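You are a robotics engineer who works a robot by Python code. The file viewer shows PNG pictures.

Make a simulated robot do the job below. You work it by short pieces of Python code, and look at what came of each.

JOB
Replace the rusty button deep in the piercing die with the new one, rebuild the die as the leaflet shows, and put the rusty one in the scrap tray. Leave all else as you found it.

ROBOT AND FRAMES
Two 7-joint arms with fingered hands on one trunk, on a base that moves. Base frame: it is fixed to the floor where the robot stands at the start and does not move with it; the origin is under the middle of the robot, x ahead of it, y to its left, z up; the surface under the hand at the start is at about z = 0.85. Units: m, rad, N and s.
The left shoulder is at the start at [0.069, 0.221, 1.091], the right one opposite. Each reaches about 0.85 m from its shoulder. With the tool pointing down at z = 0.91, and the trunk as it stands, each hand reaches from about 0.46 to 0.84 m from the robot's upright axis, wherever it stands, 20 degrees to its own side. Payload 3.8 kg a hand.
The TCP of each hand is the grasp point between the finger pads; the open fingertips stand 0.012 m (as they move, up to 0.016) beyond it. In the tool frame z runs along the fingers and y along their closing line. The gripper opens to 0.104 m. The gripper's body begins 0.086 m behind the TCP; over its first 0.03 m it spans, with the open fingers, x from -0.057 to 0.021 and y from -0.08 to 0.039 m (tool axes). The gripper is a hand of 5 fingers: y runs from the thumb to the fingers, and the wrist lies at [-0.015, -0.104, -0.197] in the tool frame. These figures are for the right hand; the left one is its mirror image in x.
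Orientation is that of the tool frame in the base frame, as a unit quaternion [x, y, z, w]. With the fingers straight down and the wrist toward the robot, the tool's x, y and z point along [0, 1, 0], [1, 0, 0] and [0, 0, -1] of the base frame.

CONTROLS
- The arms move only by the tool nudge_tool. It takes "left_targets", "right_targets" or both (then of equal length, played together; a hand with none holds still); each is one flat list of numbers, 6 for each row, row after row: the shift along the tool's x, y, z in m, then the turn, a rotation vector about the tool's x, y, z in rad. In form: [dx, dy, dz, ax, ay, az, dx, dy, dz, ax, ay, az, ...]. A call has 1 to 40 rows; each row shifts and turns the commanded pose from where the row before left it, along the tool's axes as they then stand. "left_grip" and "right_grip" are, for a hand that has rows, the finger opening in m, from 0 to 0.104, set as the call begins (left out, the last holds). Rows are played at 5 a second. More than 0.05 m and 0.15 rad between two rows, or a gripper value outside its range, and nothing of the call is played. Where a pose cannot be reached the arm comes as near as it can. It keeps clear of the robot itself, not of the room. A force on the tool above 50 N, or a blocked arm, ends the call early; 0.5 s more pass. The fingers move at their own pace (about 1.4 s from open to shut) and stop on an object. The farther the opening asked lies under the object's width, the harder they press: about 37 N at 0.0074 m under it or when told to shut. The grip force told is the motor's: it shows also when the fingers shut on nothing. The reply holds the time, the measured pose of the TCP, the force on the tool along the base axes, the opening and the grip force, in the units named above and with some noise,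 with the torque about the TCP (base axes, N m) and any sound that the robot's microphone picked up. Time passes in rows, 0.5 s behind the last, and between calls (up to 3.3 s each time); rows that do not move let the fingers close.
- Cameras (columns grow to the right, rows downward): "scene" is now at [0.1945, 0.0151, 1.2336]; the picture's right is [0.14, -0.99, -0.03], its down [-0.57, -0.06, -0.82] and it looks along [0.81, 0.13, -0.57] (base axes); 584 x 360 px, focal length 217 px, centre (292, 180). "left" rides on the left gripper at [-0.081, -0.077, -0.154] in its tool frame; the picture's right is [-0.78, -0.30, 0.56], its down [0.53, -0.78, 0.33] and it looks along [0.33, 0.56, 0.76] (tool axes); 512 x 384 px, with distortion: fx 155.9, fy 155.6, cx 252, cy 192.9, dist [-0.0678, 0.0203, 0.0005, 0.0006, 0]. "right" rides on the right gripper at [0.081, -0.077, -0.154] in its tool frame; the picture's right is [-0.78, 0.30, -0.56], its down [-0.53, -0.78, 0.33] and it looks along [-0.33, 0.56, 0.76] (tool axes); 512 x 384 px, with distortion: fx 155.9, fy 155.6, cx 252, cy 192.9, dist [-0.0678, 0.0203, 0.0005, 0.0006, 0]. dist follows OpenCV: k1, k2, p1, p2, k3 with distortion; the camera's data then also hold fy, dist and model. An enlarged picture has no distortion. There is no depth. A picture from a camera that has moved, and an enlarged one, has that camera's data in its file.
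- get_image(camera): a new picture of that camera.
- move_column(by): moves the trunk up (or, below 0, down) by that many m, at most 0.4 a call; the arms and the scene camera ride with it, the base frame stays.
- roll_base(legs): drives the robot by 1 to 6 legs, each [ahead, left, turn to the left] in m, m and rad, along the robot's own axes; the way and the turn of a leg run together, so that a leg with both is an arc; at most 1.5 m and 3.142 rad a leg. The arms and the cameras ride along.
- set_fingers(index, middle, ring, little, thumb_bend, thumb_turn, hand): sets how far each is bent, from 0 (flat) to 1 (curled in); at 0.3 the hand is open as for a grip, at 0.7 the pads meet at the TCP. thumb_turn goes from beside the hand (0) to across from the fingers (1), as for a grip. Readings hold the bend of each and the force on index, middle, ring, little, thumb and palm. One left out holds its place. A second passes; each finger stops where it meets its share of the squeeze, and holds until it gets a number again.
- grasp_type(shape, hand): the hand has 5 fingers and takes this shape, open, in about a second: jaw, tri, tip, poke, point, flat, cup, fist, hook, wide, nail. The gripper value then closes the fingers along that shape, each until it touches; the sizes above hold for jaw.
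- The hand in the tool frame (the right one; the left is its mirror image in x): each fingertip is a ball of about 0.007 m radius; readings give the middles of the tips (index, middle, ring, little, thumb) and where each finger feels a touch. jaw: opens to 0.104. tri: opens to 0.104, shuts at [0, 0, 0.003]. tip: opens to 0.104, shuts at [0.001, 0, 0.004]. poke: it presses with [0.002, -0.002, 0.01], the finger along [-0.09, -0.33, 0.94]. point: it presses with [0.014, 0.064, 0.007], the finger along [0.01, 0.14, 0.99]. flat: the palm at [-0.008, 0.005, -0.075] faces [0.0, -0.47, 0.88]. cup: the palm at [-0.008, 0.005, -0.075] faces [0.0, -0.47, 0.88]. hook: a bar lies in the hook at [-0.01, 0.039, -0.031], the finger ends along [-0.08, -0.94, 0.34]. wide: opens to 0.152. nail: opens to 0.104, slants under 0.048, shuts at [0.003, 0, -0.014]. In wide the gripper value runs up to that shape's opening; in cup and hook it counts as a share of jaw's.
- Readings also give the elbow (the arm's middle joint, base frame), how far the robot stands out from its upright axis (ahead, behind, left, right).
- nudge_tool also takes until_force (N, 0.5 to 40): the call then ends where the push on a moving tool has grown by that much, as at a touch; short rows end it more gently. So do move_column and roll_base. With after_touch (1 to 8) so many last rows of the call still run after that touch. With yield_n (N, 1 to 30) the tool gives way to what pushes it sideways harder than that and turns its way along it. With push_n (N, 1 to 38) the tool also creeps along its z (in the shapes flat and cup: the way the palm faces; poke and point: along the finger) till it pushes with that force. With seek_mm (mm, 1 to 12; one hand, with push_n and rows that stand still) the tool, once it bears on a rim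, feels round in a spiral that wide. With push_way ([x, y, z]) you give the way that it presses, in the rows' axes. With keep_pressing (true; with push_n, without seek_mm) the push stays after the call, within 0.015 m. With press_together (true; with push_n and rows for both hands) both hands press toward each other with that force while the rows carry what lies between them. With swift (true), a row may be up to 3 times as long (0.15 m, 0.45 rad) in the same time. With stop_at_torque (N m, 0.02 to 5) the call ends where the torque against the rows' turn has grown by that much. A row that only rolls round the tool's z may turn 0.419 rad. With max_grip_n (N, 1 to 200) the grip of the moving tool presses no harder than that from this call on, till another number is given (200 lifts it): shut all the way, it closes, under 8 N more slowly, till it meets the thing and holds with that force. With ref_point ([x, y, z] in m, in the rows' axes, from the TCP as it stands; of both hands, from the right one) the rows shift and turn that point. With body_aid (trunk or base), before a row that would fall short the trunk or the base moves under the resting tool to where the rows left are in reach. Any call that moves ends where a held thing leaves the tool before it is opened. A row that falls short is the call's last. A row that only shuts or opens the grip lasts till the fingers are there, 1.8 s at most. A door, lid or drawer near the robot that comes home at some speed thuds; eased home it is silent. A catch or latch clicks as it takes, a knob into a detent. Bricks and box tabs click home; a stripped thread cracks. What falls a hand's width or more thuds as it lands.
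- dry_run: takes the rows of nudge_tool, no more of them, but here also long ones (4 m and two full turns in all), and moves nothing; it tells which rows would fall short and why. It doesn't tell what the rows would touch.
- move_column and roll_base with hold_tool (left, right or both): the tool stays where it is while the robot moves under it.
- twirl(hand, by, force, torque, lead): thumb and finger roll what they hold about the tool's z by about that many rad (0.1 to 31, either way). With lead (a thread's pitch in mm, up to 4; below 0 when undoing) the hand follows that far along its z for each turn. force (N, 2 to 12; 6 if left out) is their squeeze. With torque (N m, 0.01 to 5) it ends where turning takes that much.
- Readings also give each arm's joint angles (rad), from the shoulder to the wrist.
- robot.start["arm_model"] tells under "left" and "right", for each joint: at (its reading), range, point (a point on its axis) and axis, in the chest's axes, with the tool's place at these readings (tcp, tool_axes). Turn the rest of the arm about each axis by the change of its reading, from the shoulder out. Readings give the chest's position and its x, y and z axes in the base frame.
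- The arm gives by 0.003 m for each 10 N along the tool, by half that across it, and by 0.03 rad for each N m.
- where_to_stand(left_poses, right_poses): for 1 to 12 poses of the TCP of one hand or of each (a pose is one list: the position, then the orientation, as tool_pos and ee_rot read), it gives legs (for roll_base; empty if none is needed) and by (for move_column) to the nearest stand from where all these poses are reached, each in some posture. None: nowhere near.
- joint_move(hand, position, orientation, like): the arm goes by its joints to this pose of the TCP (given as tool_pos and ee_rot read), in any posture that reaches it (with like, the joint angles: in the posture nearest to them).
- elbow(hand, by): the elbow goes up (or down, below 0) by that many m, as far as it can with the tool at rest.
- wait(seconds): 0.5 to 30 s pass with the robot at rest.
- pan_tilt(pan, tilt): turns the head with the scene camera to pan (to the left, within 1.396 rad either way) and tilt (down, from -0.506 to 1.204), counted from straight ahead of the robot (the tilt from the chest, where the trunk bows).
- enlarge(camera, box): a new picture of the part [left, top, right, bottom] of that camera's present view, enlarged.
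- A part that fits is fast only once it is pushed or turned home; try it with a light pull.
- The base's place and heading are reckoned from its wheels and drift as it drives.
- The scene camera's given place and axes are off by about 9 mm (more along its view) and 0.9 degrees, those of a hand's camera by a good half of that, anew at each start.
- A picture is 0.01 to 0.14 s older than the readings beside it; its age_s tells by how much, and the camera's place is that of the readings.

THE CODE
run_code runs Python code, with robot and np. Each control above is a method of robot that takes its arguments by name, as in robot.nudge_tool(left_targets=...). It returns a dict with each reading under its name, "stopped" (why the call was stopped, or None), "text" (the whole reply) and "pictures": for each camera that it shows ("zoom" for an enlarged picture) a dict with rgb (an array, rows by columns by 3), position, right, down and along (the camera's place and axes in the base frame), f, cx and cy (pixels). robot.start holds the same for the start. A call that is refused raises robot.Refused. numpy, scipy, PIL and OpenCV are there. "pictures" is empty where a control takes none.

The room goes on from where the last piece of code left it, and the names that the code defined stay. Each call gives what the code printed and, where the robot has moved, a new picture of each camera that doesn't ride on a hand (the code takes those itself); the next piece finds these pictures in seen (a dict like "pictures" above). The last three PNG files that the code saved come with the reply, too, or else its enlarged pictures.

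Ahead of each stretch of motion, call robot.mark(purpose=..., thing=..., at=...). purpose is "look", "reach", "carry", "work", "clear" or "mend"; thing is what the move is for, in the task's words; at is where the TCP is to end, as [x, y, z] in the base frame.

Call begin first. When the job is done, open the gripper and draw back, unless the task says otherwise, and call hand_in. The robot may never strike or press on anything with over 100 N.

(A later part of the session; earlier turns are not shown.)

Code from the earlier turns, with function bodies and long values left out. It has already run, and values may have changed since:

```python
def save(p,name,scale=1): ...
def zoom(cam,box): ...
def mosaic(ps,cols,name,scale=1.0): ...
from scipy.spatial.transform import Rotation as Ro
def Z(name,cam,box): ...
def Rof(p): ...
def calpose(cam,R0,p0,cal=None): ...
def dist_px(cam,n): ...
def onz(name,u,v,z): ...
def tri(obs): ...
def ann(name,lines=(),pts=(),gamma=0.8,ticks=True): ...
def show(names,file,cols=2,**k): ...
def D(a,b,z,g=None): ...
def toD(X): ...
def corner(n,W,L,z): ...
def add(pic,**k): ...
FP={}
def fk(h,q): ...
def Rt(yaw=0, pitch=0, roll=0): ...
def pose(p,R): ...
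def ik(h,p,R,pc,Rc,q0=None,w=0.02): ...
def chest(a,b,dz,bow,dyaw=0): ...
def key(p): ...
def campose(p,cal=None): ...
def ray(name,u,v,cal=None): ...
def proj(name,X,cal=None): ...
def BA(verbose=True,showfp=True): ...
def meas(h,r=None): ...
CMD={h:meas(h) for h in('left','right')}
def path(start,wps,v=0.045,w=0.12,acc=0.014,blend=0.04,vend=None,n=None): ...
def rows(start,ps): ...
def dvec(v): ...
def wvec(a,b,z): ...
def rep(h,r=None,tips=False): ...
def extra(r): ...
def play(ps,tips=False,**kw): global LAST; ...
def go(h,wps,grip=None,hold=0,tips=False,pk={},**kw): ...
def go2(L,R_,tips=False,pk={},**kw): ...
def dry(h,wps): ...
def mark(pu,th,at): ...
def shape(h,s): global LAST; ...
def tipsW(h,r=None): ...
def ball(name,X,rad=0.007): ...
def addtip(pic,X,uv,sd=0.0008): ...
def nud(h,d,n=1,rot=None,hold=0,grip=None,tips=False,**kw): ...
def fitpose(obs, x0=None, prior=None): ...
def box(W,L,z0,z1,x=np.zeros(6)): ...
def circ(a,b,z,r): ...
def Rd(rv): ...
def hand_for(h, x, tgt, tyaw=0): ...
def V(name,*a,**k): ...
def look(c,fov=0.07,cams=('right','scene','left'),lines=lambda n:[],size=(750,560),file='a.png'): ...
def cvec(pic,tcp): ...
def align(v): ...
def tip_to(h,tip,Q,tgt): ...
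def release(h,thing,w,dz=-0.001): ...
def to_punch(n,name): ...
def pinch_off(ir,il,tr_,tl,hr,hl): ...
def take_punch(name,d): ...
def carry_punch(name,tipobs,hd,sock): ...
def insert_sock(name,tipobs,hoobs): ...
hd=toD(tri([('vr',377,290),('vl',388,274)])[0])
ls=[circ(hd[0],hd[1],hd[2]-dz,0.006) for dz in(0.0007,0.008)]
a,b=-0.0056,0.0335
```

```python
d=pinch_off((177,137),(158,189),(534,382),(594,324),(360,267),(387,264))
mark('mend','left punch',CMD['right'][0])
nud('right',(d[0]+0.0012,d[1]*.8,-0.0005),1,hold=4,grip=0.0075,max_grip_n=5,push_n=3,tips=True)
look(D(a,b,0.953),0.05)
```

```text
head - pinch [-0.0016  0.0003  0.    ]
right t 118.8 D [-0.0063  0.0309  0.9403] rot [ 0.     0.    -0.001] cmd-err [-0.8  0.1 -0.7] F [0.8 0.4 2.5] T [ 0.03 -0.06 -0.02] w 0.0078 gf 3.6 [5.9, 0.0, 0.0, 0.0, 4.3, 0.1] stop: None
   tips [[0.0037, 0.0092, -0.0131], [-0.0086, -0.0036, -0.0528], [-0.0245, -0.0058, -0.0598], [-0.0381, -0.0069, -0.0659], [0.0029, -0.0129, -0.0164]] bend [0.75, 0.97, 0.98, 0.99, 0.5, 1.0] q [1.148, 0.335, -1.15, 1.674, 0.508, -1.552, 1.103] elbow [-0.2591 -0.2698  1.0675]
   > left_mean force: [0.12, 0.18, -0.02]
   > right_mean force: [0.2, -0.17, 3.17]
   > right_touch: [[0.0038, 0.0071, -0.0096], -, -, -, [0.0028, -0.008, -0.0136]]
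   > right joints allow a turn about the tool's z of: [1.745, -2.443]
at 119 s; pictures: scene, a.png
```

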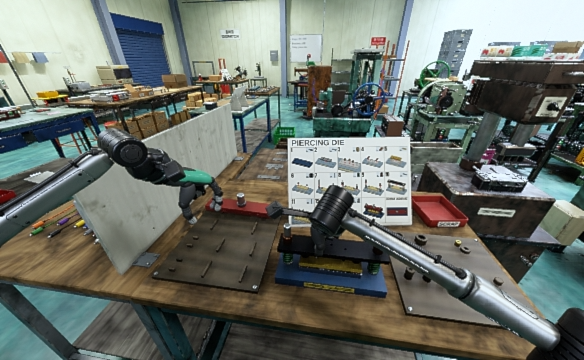

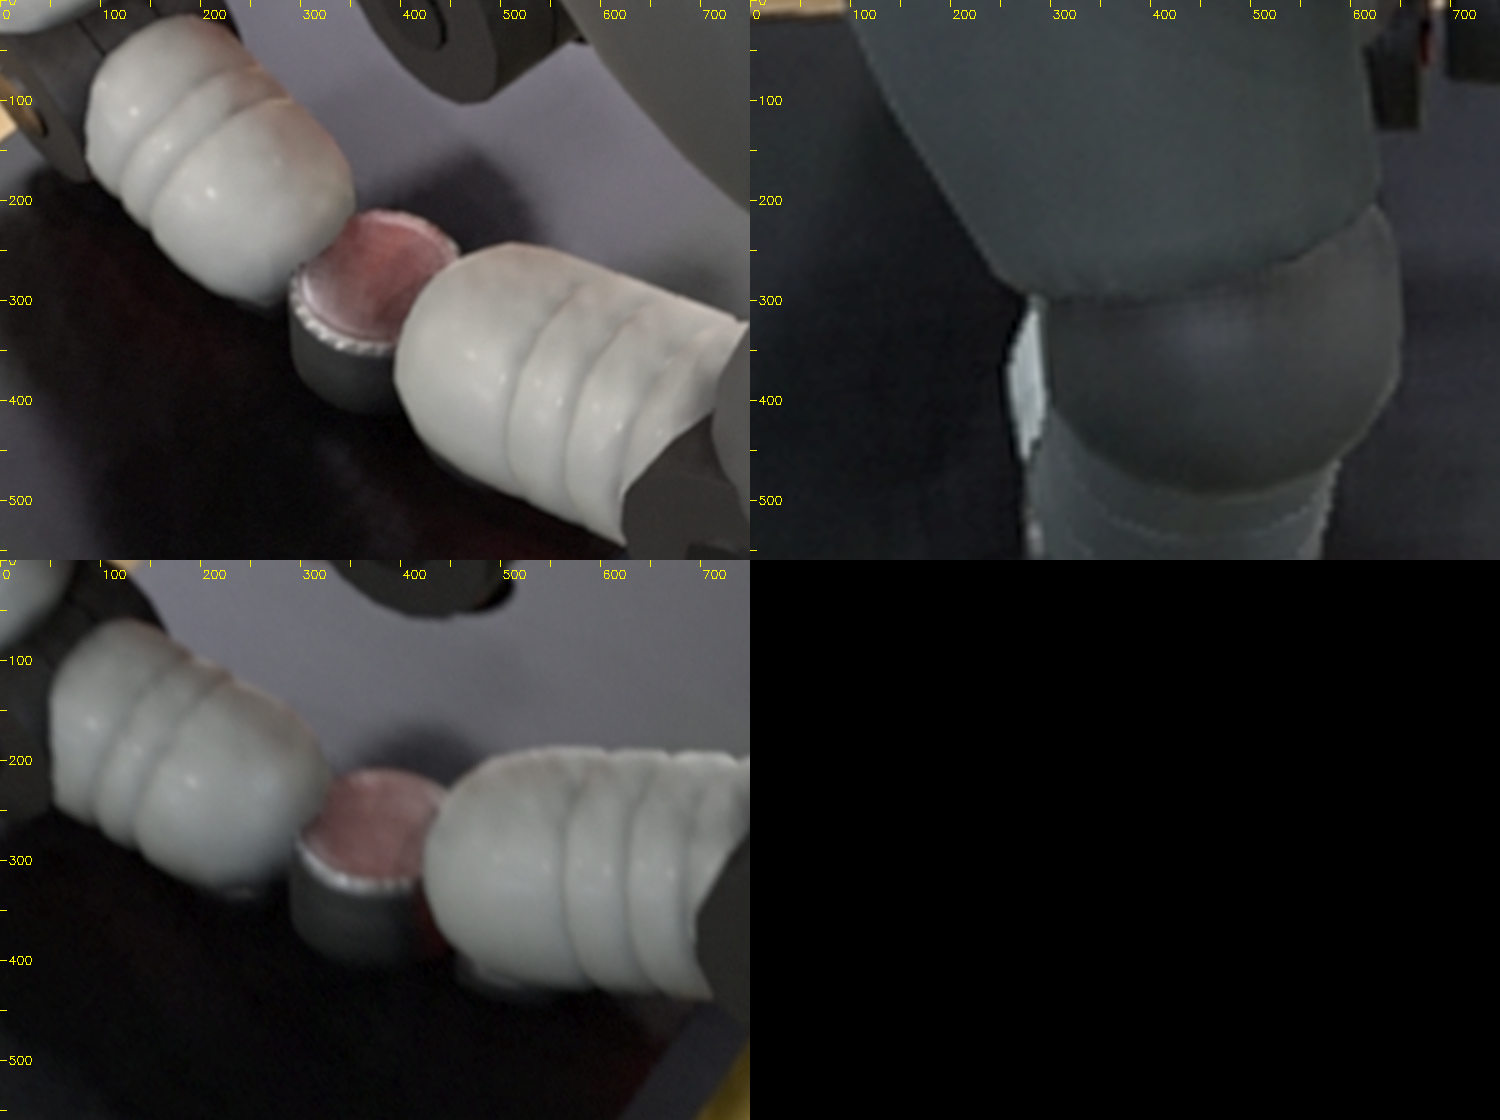

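```python
mark('carry','left punch',CMD['right'][0]+[0,0,0.024])
nud('right',(0,0,0.024),3,tips=True)
look(tipsW('right')[[0,4]].mean(0)-[0,0,0.012],0.08)
```

```text
right t 120.3 D [-0.0064  0.0301  0.9641] rot [-0.003  0.002 -0.001] cmd-err [-0.1 -0.8 -0.2] F [ 0.1  0.9 -0.8] T [-0.01  0.02  0.01] w 0.0079 gf 0.0 [0.1, 0.0, 0.0, 0.1, 0.0, 0.0] stop: stopped in row 3 (right hand): the held thing left the tool; the commanded pose is now the measured one
   tips [[0.0032, 0.0107, -0.0126], [-0.0076, -0.0046, -0.0475], [-0.0252, -0.007, -0.055], [-0.0362, -0.0075, -0.0626], [0.0033, -0.0116, -0.0146]] bend [0.74, 0.93, 0.95, 0.96, 0.5, 1.0] q [1.18, 0.326, -1.122, 1.684, 0.536, -1.597, 1.087] elbow [-0.2543 -0.2681  1.0733]
   > right joints allow a turn about the tool's z of: [1.745, -2.443]
   > stopped in row 3 (right hand): the held thing left the tool; the commanded pose is now the measured one
at 120 s; pictures: scene, a.png
```

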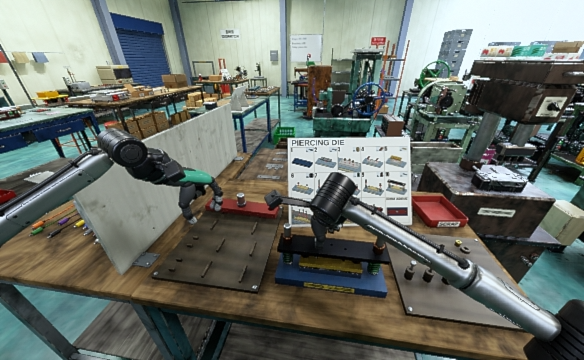

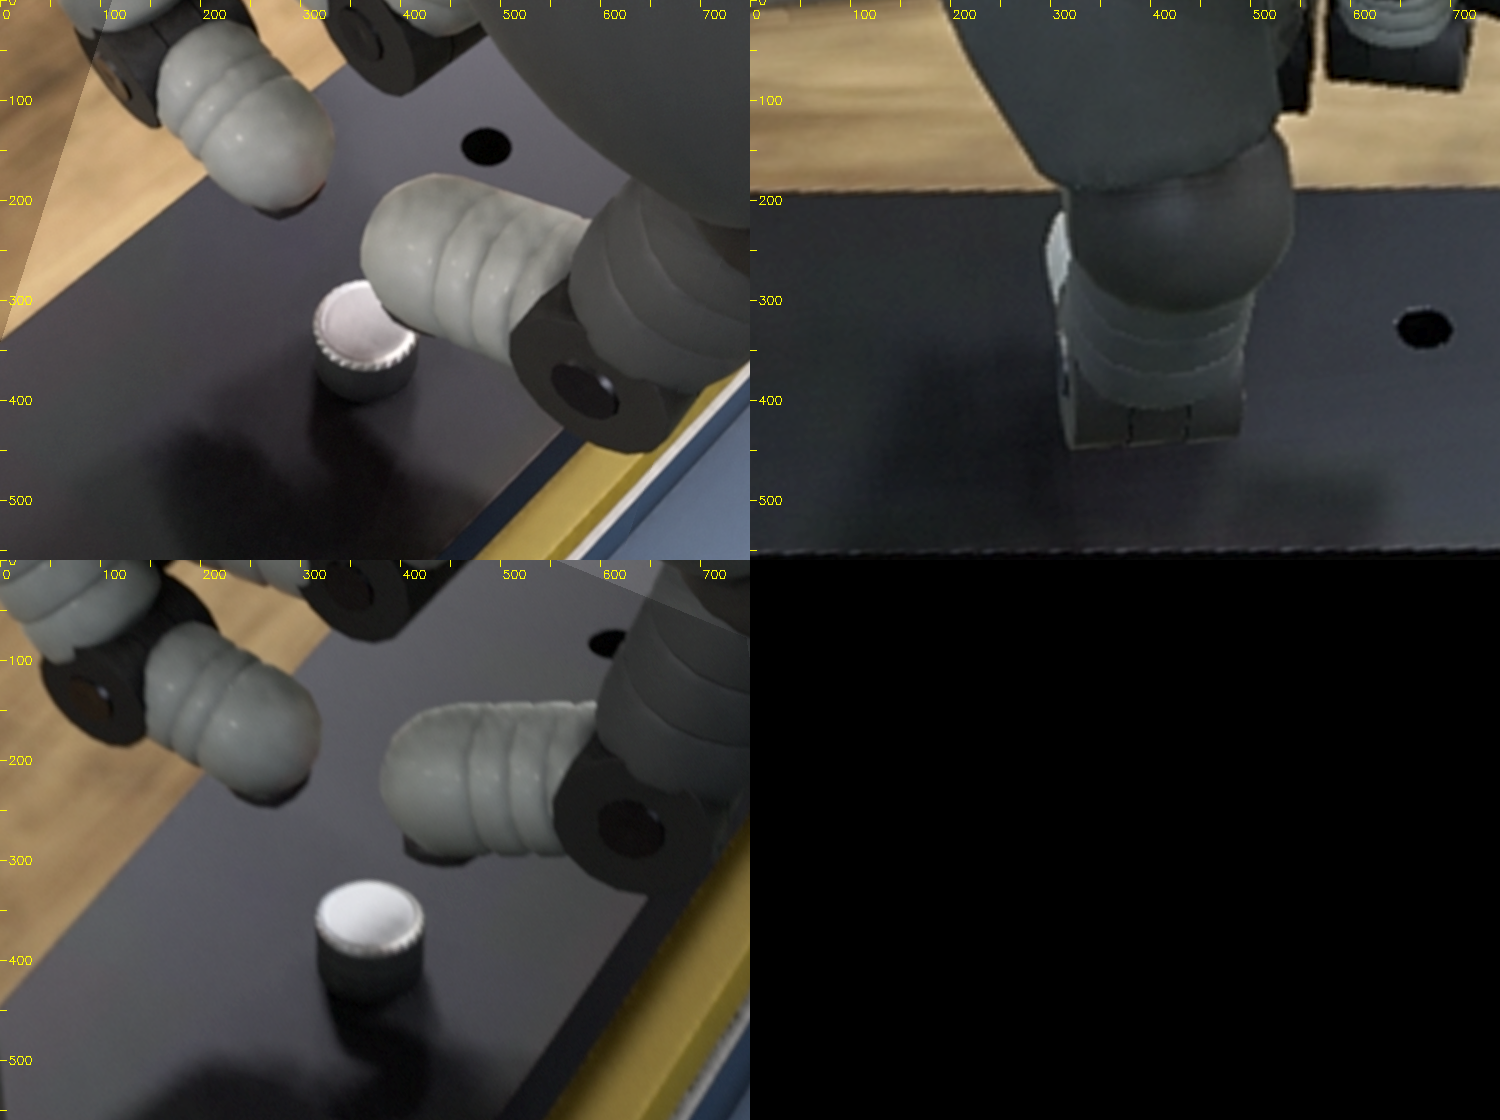

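```python
p,R=CMD['right']; t=D(-0.0056+0.0012,0.0335-0.0032,0.9445)
mark('mend','left punch',t)
go('right',[(t,Rt())],grip=0.02,pk=dict(v=0.008,acc=0.005,vend=0.003))
nud('right',(0,0,0),1,hold=4,grip=0.0,max_grip_n=6,tips=True)
look(D(a,b,0.953),0.05)
```

```text
right t 121.3 D [-0.0042  0.0305  0.9434] rot [-0.003  0.002 -0.001] cmd-err [ 0.2  0.2 -1.1] F [-0.6  0.8 -0.8] T [ 0.02 -0.02  0.  ] w 0.0188 gf 0.0 [0.0, 0.1, 0.0, 0.0, 0.1, 0.0] stop: None
   > right joints allow a turn about the tool's z of: [1.745, -2.269]
right t 123.4 D [-0.0046  0.0309  0.9439] rot [-0.002  0.001 -0.001] cmd-err [-0.2  0.6 -0.6] F [ 0.2 -0.8  1.4] T [ 0.01  0.03 -0.02] w 0.0057 gf 5.9 [6.7, 0.0, 0.1, 0.0, 6.9, 0.0] stop: None
   tips [[0.0043, 0.008, -0.0116], [-0.0079, -0.0038, -0.0567], [-0.0242, -0.0066, -0.0642], [-0.0361, -0.0075, -0.0691], [0.0029, -0.0132, -0.0155]] bend [0.75, 1.0, 1.0, 1.0, 0.5, 1.0] q [1.148, 0.328, -1.14, 1.667, 0.508, -1.559, 1.093] elbow [-0.258  -0.2652  1.0655]
   > left_mean force: [0.27, -0.04, 0.05]
   > right_mean force: [-0.16, -0.3, 0.37]
   > right_touch: [[0.0026, 0.0033, -0.0089], -, -, -, [0.0021, -0.0073, -0.0092]]
   > right joints allow a turn about the tool's z of: [1.745, -2.269]
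at 123 s; pictures: scene, a.png
```

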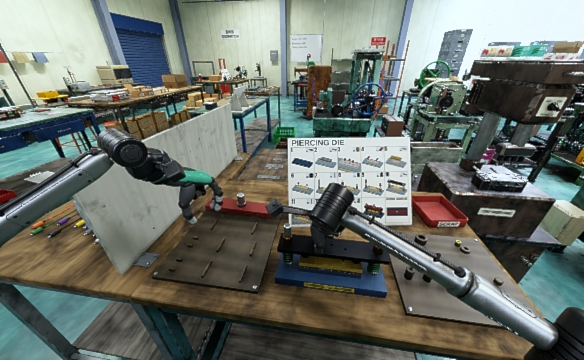

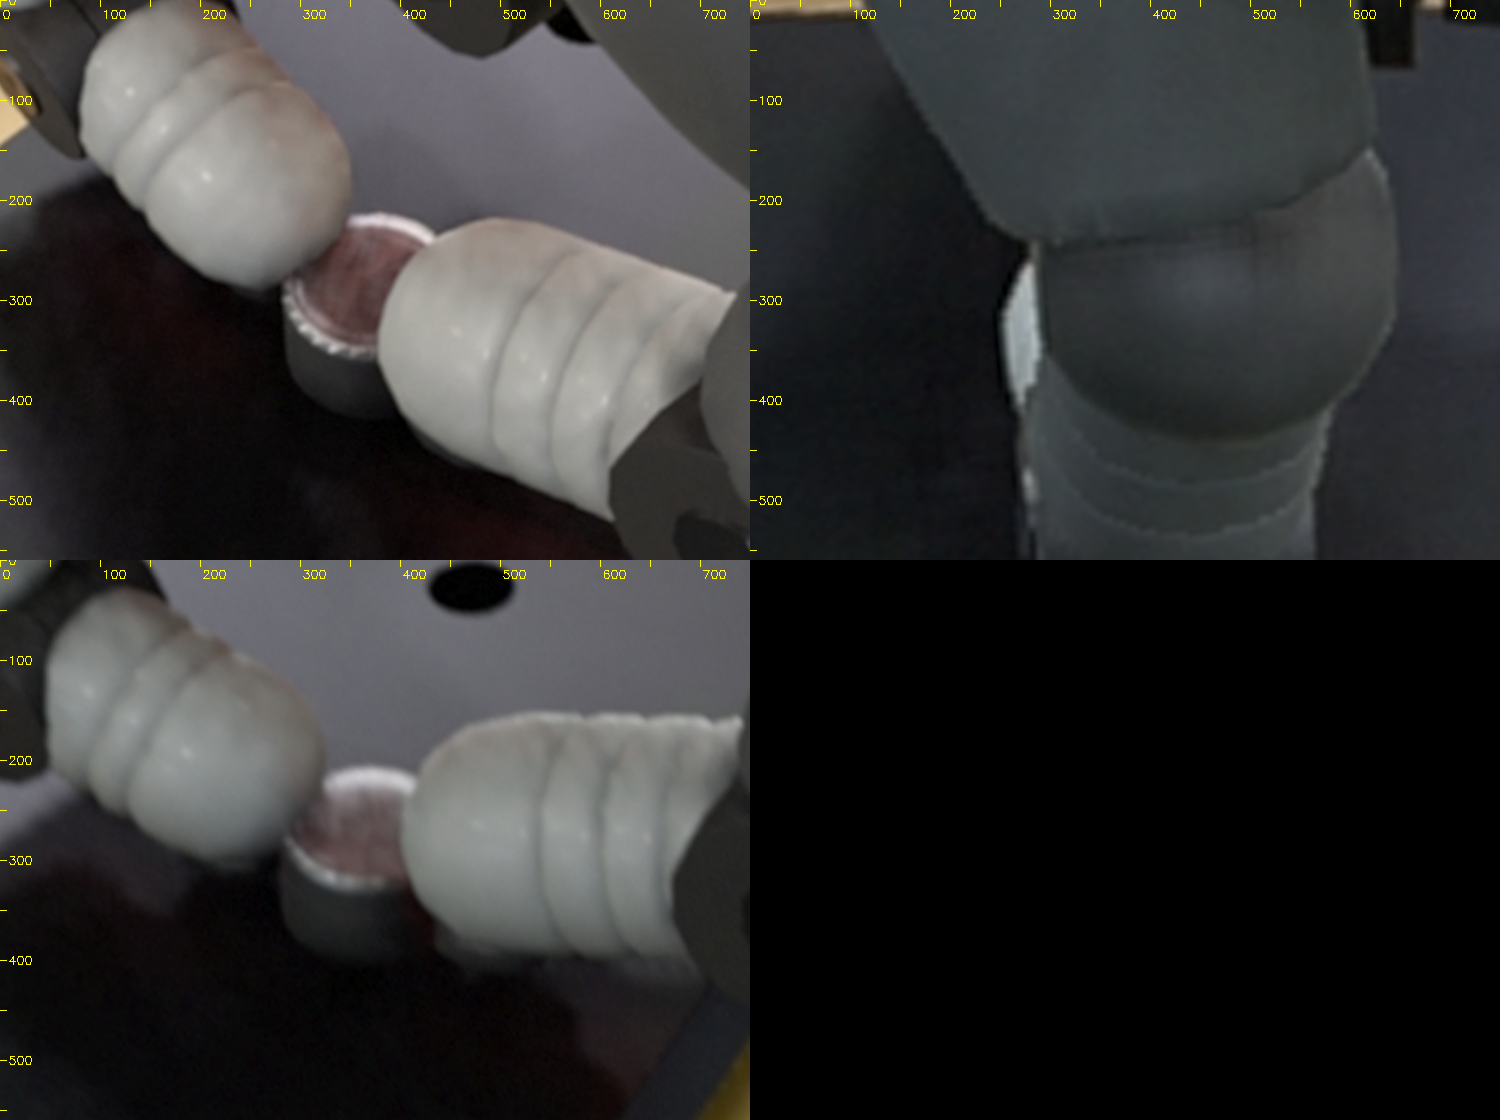

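```python
mark('carry','left punch',CMD['right'][0]+[0,0,0.024]); p,R=CMD['right']
go('right',[(p+[0,0,0.024],R)],pk=dict(v=0.005,acc=0.0007,vend=0.003),tips=True)
look(tipsW('right')[[0,4]].mean(0)-[0,0,0.012],0.06)
```

```text
right t 125.5 D [-0.0064  0.0311  0.9662] rot [-0.002  0.001 -0.001] cmd-err [-2.   0.8 -2.3] F [ 0.4 -0.7  0.2] T [-0.01 -0.   -0.01] w 0.0047 gf 6.5 [6.2, 0.0, 0.0, 0.0, 6.0, 0.0] stop: None
   tips [[0.0043, 0.008, -0.0116], [-0.008, -0.003, -0.0591], [-0.0257, -0.0048, -0.0654], [-0.0369, -0.0055, -0.072], [0.003, -0.0144, -0.0149]] bend [0.75, 1.0, 1.0, 1.0, 0.5, 1.0] q [1.178, 0.321, -1.11, 1.682, 0.534, -1.604, 1.079] elbow [-0.2536 -0.267   1.0758]
   > right_touch: [[0.0036, 0.003, -0.0074], -, -, -, [0.0022, -0.01, -0.0086]]
   > right joints allow a turn about the tool's z of: [1.745, -2.443]
at 126 s; pictures: scene, a.png
```

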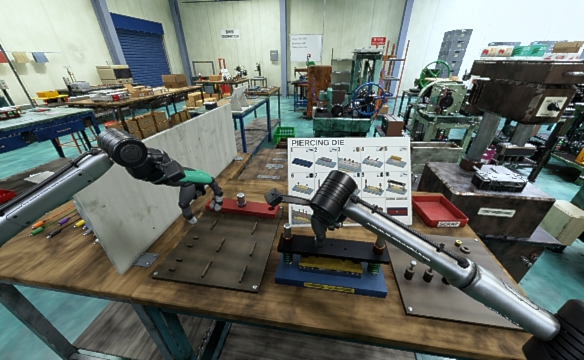

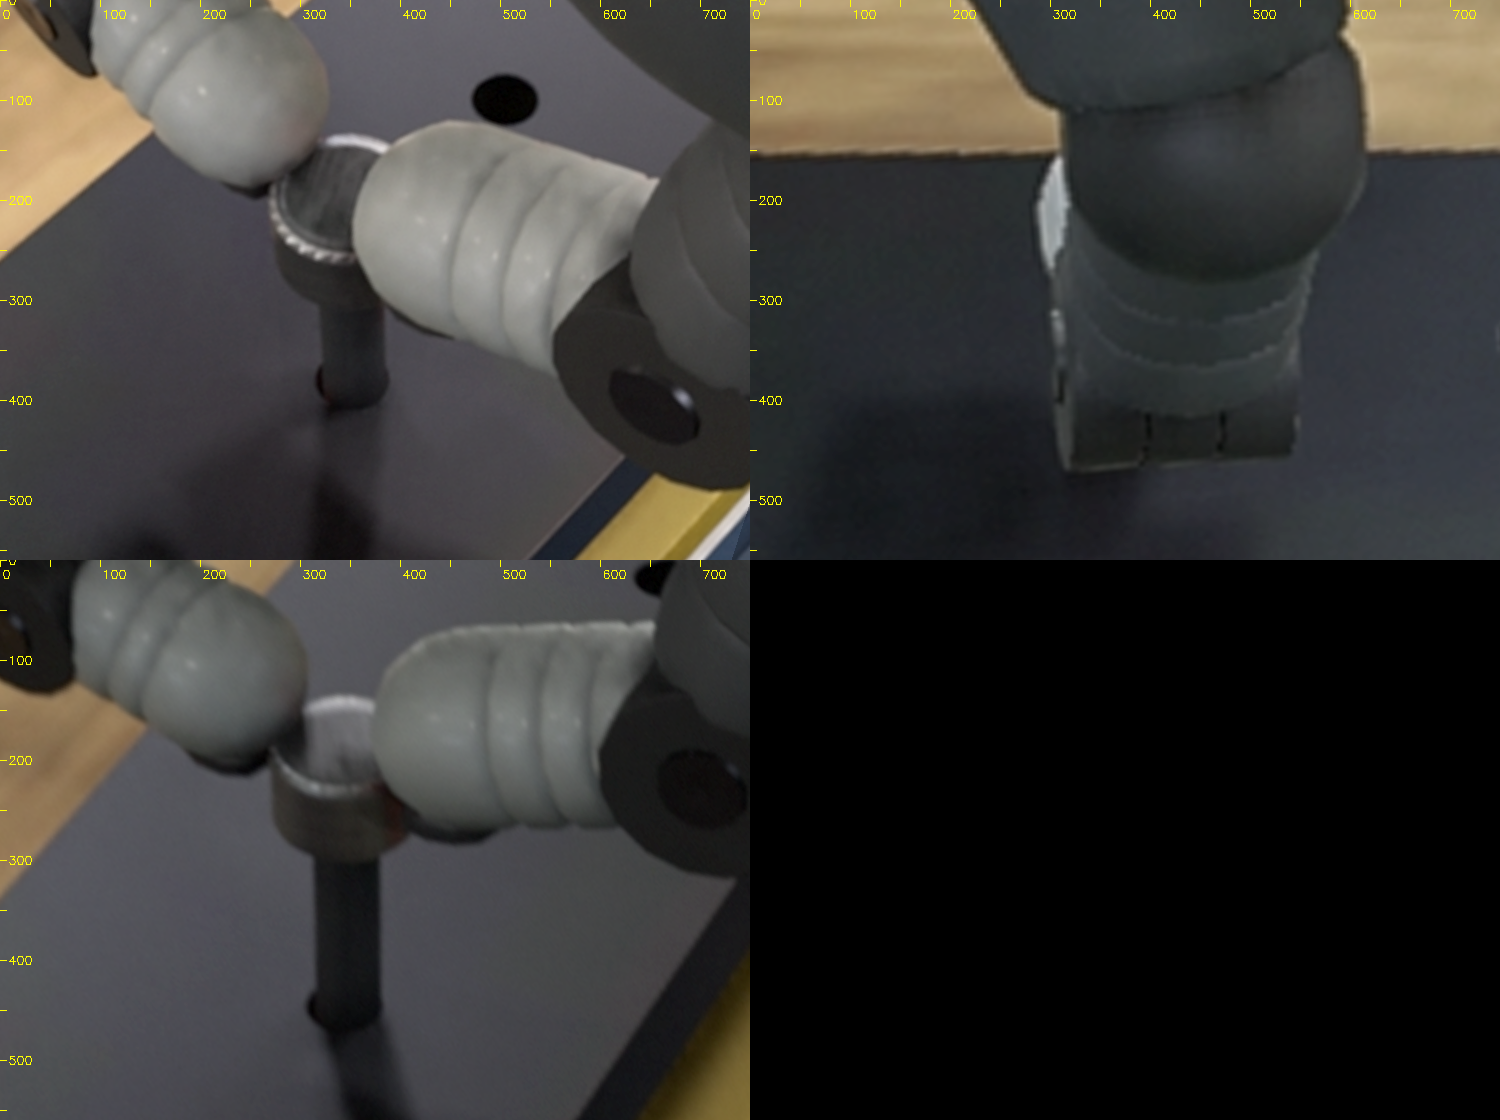

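```python
mark('carry','left punch',CMD['right'][0]+[0,0,0.04]); p,R=CMD['right']
go('right',[(p+wvec(0.0003,0,0.04),R)],pk=dict(v=0.007,acc=0.003),tips=True)
look(tipsW('right')[[0,4]].mean(0)-[0,0,0.035],0.12)
```

```text
right t 127.4 D [-0.0054  0.0309  1.0065] rot [-0.002  0.001 -0.001] cmd-err [-1.3  0.6 -2. ] F [-0.4 -0.  -0.8] T [-0.01  0.01  0.  ] w 0.0047 gf 6.1 [6.0, 0.0, 0.0, 0.0, 6.1, 0.0] stop: None
   tips [[0.0043, 0.008, -0.0116], [-0.008, -0.003, -0.0591], [-0.0257, -0.0048, -0.0654], [-0.0369, -0.0055, -0.072], [0.003, -0.0144, -0.0149]] bend [0.75, 1.0, 1.0, 1.0, 0.5, 1.0] q [1.234, 0.304, -1.061, 1.686, 0.578, -1.676, 1.051] elbow [-0.2494 -0.2621  1.0918]
   > right_touch: [[0.0035, 0.0019, -0.0069], -, -, -, [0.0021, -0.0091, -0.0083]]
   > right joints allow a turn about the tool's z of: [1.745, -2.443]
at 127 s; pictures: scene, a.png
```

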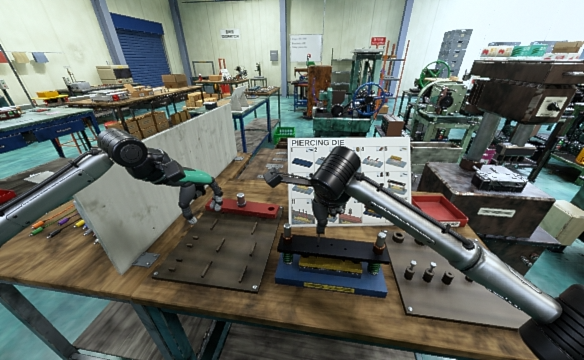

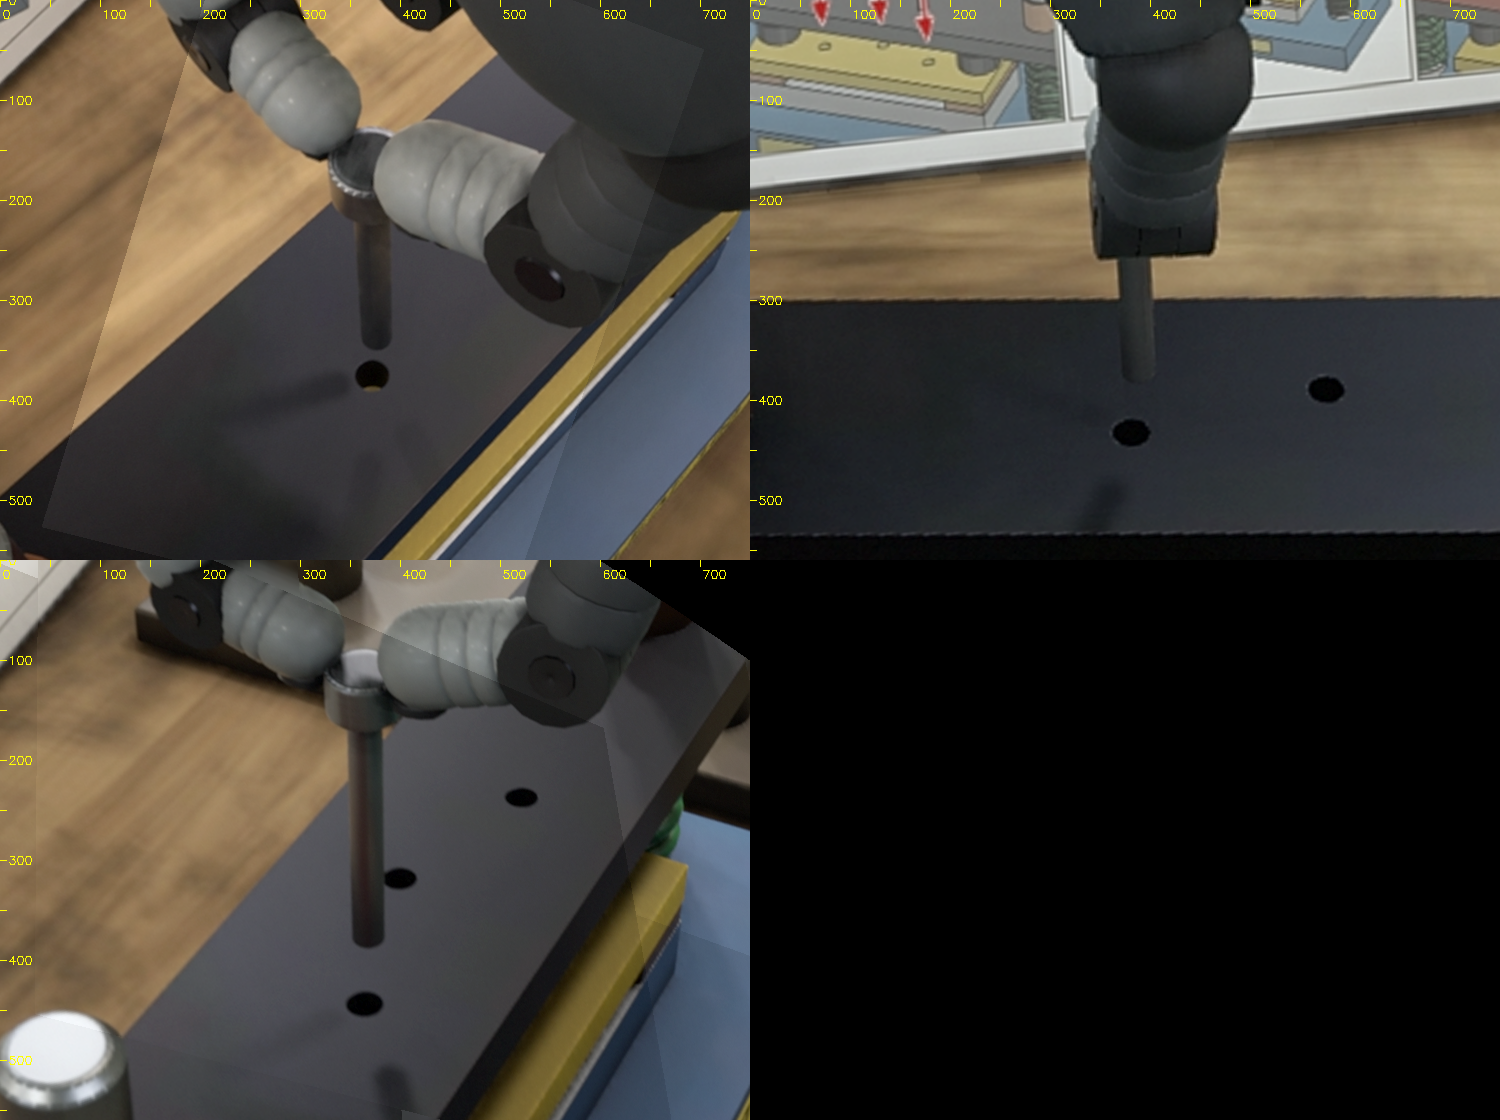

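```python
hd=tri([('vr',369,162),('vl',361,113)])[0]
carry_punch('left punch',[('vr',376,336),('vs',389,371),('vl',368,377)],hd,'sock3')
```

```text
tip [-0.0067  0.0326  0.9619] [0.0008 0.0006 0.0004] len 0.05418161544557391
lean [0.0383 0.0042 0.    ]
right t 131.3 D [ 0.0078 -0.2935  0.9394] rot [ 0.037 -0.    -0.003] cmd-err [ 0.7  0.5 -0.8] F [-0.   0.1 -0.2] T [-0.03  0.04 -0.01] w 0.0038 gf 5.8 [6.4, 0.0, 0.2, 0.0, 6.8, 0.0] stop: None
   > right_touch: [[0.0042, 0.0019, -0.0075], -, -, -, [0.0038, -0.0103, -0.0072]]
   > right joints allow a turn about the tool's z of: [2.793, -2.094]
at 131 s; pictures: scene, a.png
```

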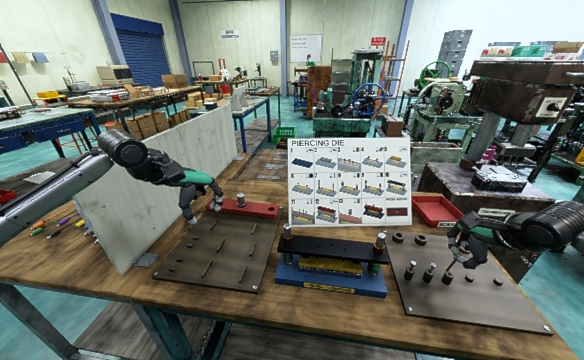

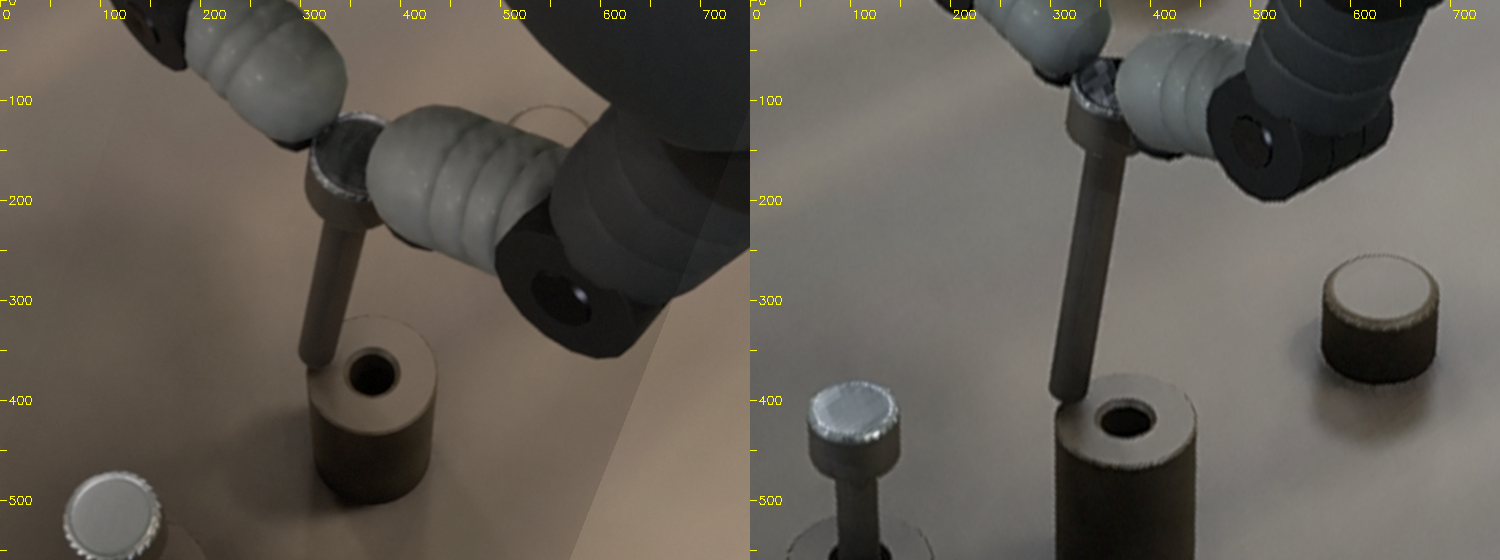

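```python
tip=tri([('vr',317,352),('vs',319,390)]); hd=tri([('vr',357,153),('vs',362,86)]); ho=tri([('vr',372,372),('vs',376,419)])
print(toD(tip[0]),tip[1],toD(hd[0]),hd[1],toD(ho[0]),ho[1],np.linalg.norm(hd[0]-tip[0]))
Q=align(tip[0]-hd[0]); print(dvec(Ro.from_matrix(Q).as_rotvec()))
def cmd_for(h,pt,Q,tgt):
    p,R=meas(h); pn=tgt+Q@(p-pt); return CMD[h][0]+(pn-p),Q@CMD[h][1]
pT,RT=cmd_for('right',tip[0],Q,ho[0]+[0,0,0.0025])
mark('carry','left punch to its socket',pT)
go('right',[(pT,RT)],pk=dict(v=0.004,w=0.04,acc=0.002),tips=True)
look(FP['sock3']+[0,0,0.025],0.10,cams=('right','scene'))
```

```text
[ 0.0105 -0.2841  0.8963] [0.0004 0.0004] [ 0.0048 -0.2873  0.9503] [0.0003 0.0003] [ 0.0035 -0.2884  0.8934] [0.0005 0.0005] 0.054292940246097064
[-0.0589  0.1039  0.    ]
right t 132.8 D [ 0.005  -0.2947  0.9404] rot [-0.02   0.104 -0.004] cmd-err [0.4 1.  0.1] F [-0.2 -0.6  0.6] T [-0.01 -0.01  0.03] w 0.0045 gf 6.1 [5.9, 0.0, 0.0, 0.0, 6.3, 0.1] stop: None
   tips [[0.0042, 0.0068, -0.0138], [-0.008, -0.003, -0.0591], [-0.0252, -0.0053, -0.0661], [-0.0369, -0.0055, -0.072], [0.0026, -0.0134, -0.014]] bend [0.75, 1.0, 1.0, 1.0, 0.5, 1.0] q [0.922, 1.033, -0.773, 1.717, 0.953, -1.283, 0.522] elbow [-0.3744 -0.4377  1.1005]
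   > right_touch: [[0.0029, 0.0021, -0.0078], -, -, -, [0.0041, -0.0092, -0.0069]]
   > right joints allow a turn about the tool's z of: [2.443, -1.92]
at 133 s; pictures: scene, a.png
```

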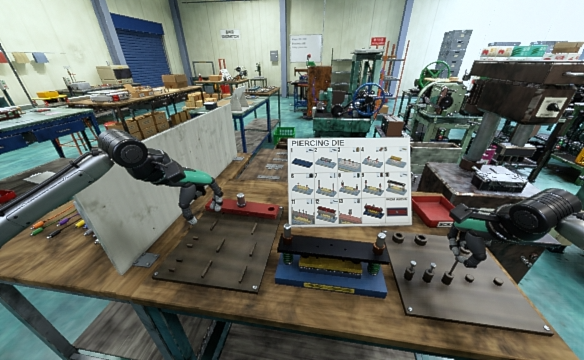

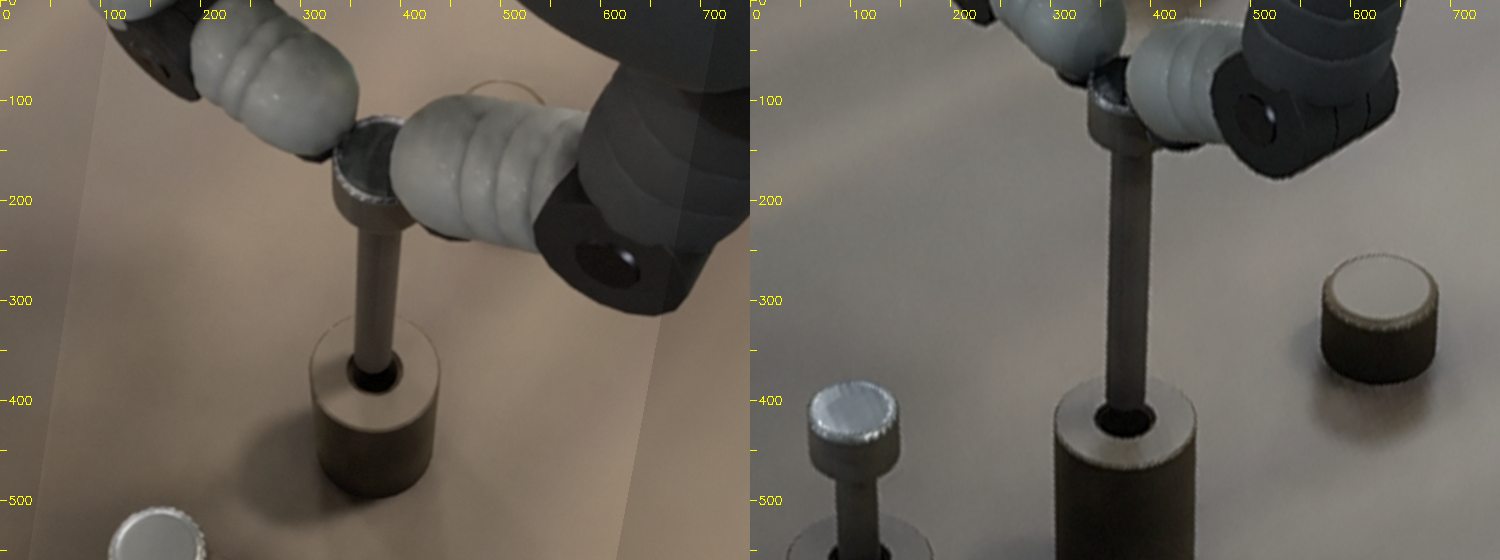

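```python
r=insert_sock('left punch',[('vr',373,358),('vs',375,398)],[('vr',375,370),('vs',376,418)])
look(FP['sock2']+[0,0,0.015],0.16,cams=('right','scene'))
```

```text
[-0.0005  0.0002 -0.0031]
right t 133.9 D [ 0.005  -0.2958  0.9371] rot [-0.02   0.104 -0.004] cmd-err [ 0.7 -0.3 27.8] F [ 0.1 -0.1  1.6] T [0.   0.05 0.  ] w 0.004 gf 6.3 [6.2, 0.0, 0.0, 0.0, 6.2, 0.0] stop: stopped in row 3 (right hand): the force on the tool changed by as much as was asked; the commanded pose now lies on the row's line, as far along as the tool got
   > right_touch: [[0.0035, 0.0029, -0.0063], -, -, -, [0.0029, -0.0088, -0.0068]]
   > right joints allow a turn about the tool's z of: [2.443, -1.92]
   > stopped in row 3 (right hand): the force on the tool changed by as much as was asked; the commanded pose now lies on the row's line, as far along as the tool got
at 134 s; pictures: scene, a.png
```

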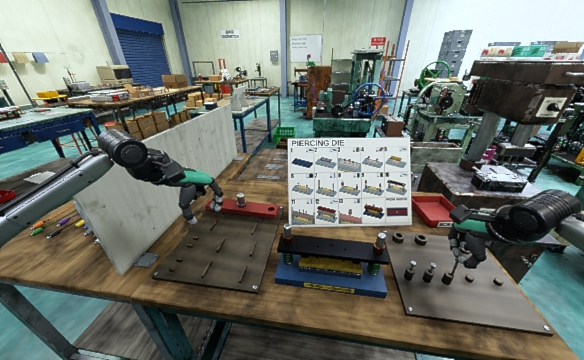

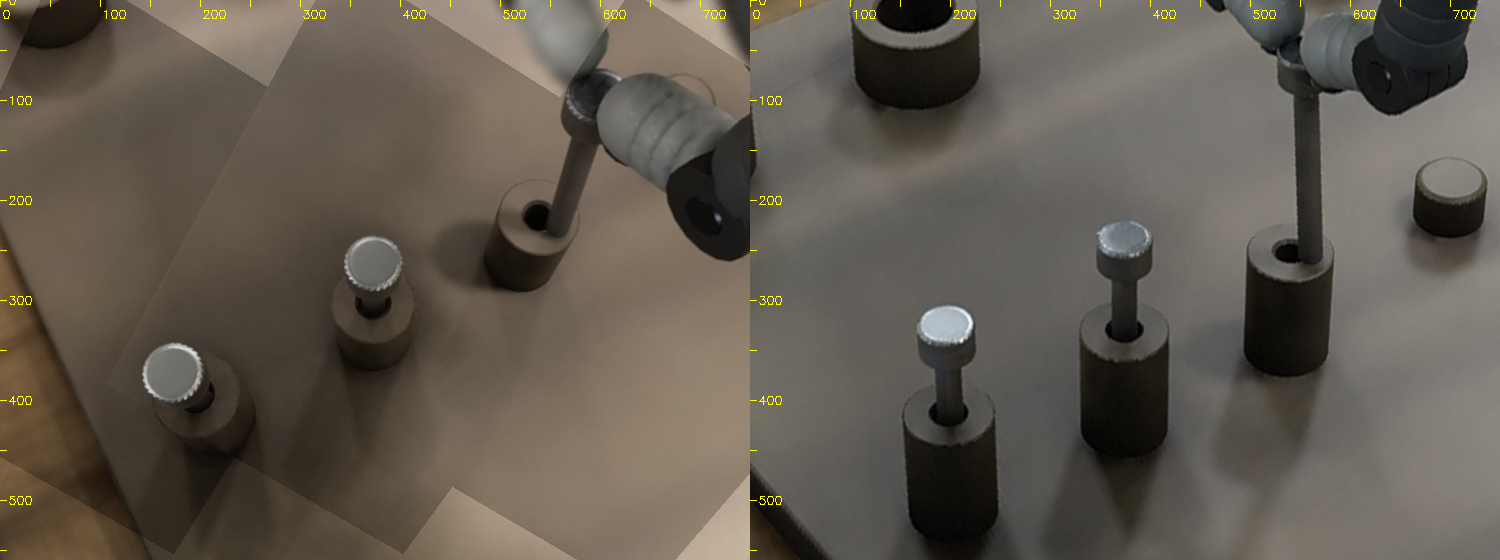

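```python
look(FP['sock3']+[0,0,0.025],0.10,cams=('right','scene'),file='b.png')
```

```text
at 134 s; pictures: b.png
```

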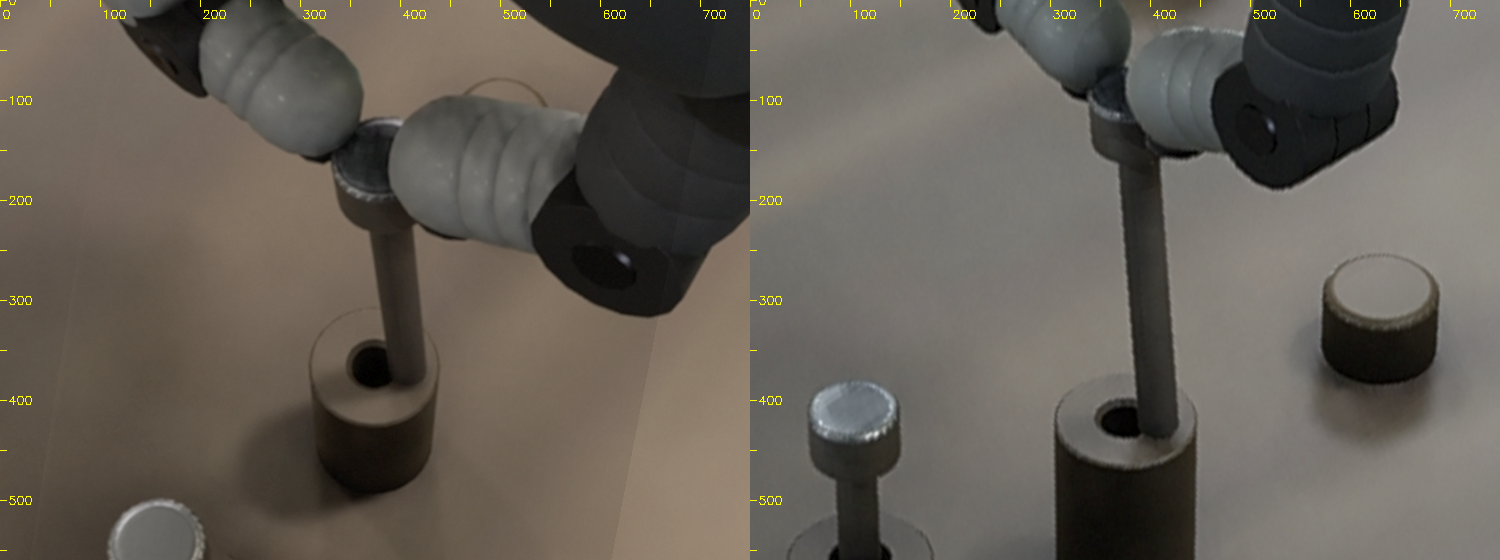

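```python
zt_=0.892
d1=dvec(onz('vr',374,363,zt_)-onz('vr',407,369,zt_)); d2=dvec(onz('vs',376,419,zt_)-onz('vs',409,426,zt_)); print(d1,d2); d=(d1+d2)/2
p,R=CMD['right']; p1=p+[0,0,0.002]; p2=p1+wvec(d[0],d[1],0)
mark('mend','left punch',p2+[0,0,-0.008])
go('right',[(p1,R),(p2,R)],pk=dict(v=0.002,acc=0.002,blend=0.0005),max_grip_n=5,tips=True)
look(FP['sock3']+[0,0,0.025],0.10,cams=('right','scene'))
```

```text
[0.0045 0.0021 0.    ] [0.0039 0.0026 0.    ]
right t 134.9 D [ 0.011  -0.2933  0.9388] rot [-0.02   0.104 -0.006] cmd-err [ 1.8  0.2 -0.3] F [ 0.1 -0.4 -1. ] T [-0.02 -0.02 -0.01] w 0.004 gf 4.9 [5.3, 0.0, 0.1, 0.0, 5.6, 0.0] stop: None
   tips [[0.0037, 0.0075, -0.0134], [-0.0079, -0.0026, -0.0587], [-0.0258, -0.0046, -0.065], [-0.0371, -0.0063, -0.0701], [0.0026, -0.0134, -0.014]] bend [0.75, 1.0, 1.0, 1.0, 0.5, 1.0] q [0.93, 1.014, -0.775, 1.696, 0.946, -1.286, 0.517] elbow [-0.3693 -0.4371  1.0983]
   > right_touch: [[0.0027, 0.0029, -0.0075], -, -, -, [0.0031, -0.0087, -0.0067]]
   > right joints allow a turn about the tool's z of: [2.443, -1.745]
at 135 s; pictures: scene, a.png
```

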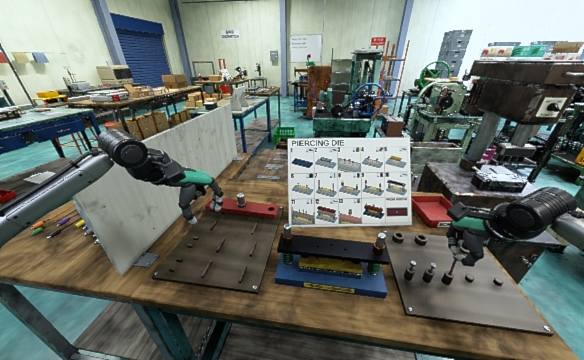

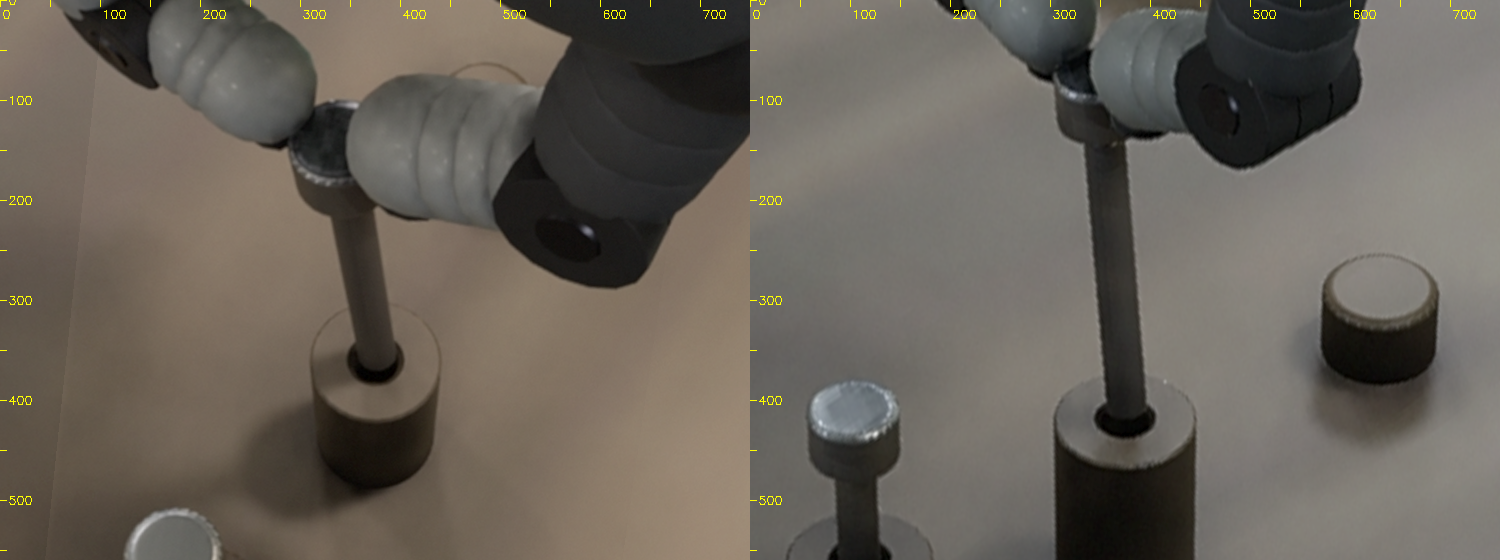

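```python
tip=tri([('vr',377,354),('vs',375,407)])[0]; hd=tri([('vr',339,142),('vs',350,78)])[0]; ax=(tip-hd)/np.linalg.norm(tip-hd); print(dvec(ax))
p,R=CMD['right']; p1=p+ax*0.005; Q=Ro.from_rotvec(0.8*Ro.from_matrix(align(ax)).as_rotvec()).as_matrix()
p2,R2=cmd_for('right',tip,Q,tip+ax*0.005+[0,0,-0.004])
mark('carry','left punch into its socket',p2+[0,0,-0.02])
go('right',[(p1,R),(p2,R2),(p2+[0,0,-0.02],R2)],pk=dict(v=0.004,w=0.04,acc=0.003,blend=0.001),until_force=3)
look(FP['sock3']+[0,0,0.015],0.10,cams=('right','scene'))
```

```text
[-0.0911 -0.0068 -0.9958]
right t 137.3 D [ 0.0061 -0.2946  0.9109] rot [-0.01   0.04  -0.006] cmd-err [ 0.6 -0.9  0.5] F [-0.9  0.2  0.2] T [ 0.01 -0.03  0.01] w 0.004 gf 4.2 [5.5, 0.0, 0.0, 0.0, 5.6, 0.1] stop: None
   > right_touch: [[0.0029, 0.0028, -0.0081], -, -, -, [0.0029, -0.0093, -0.0075]]
   > right joints allow a turn about the tool's z of: [2.618, -2.094]
at 137 s; pictures: scene, a.png
```

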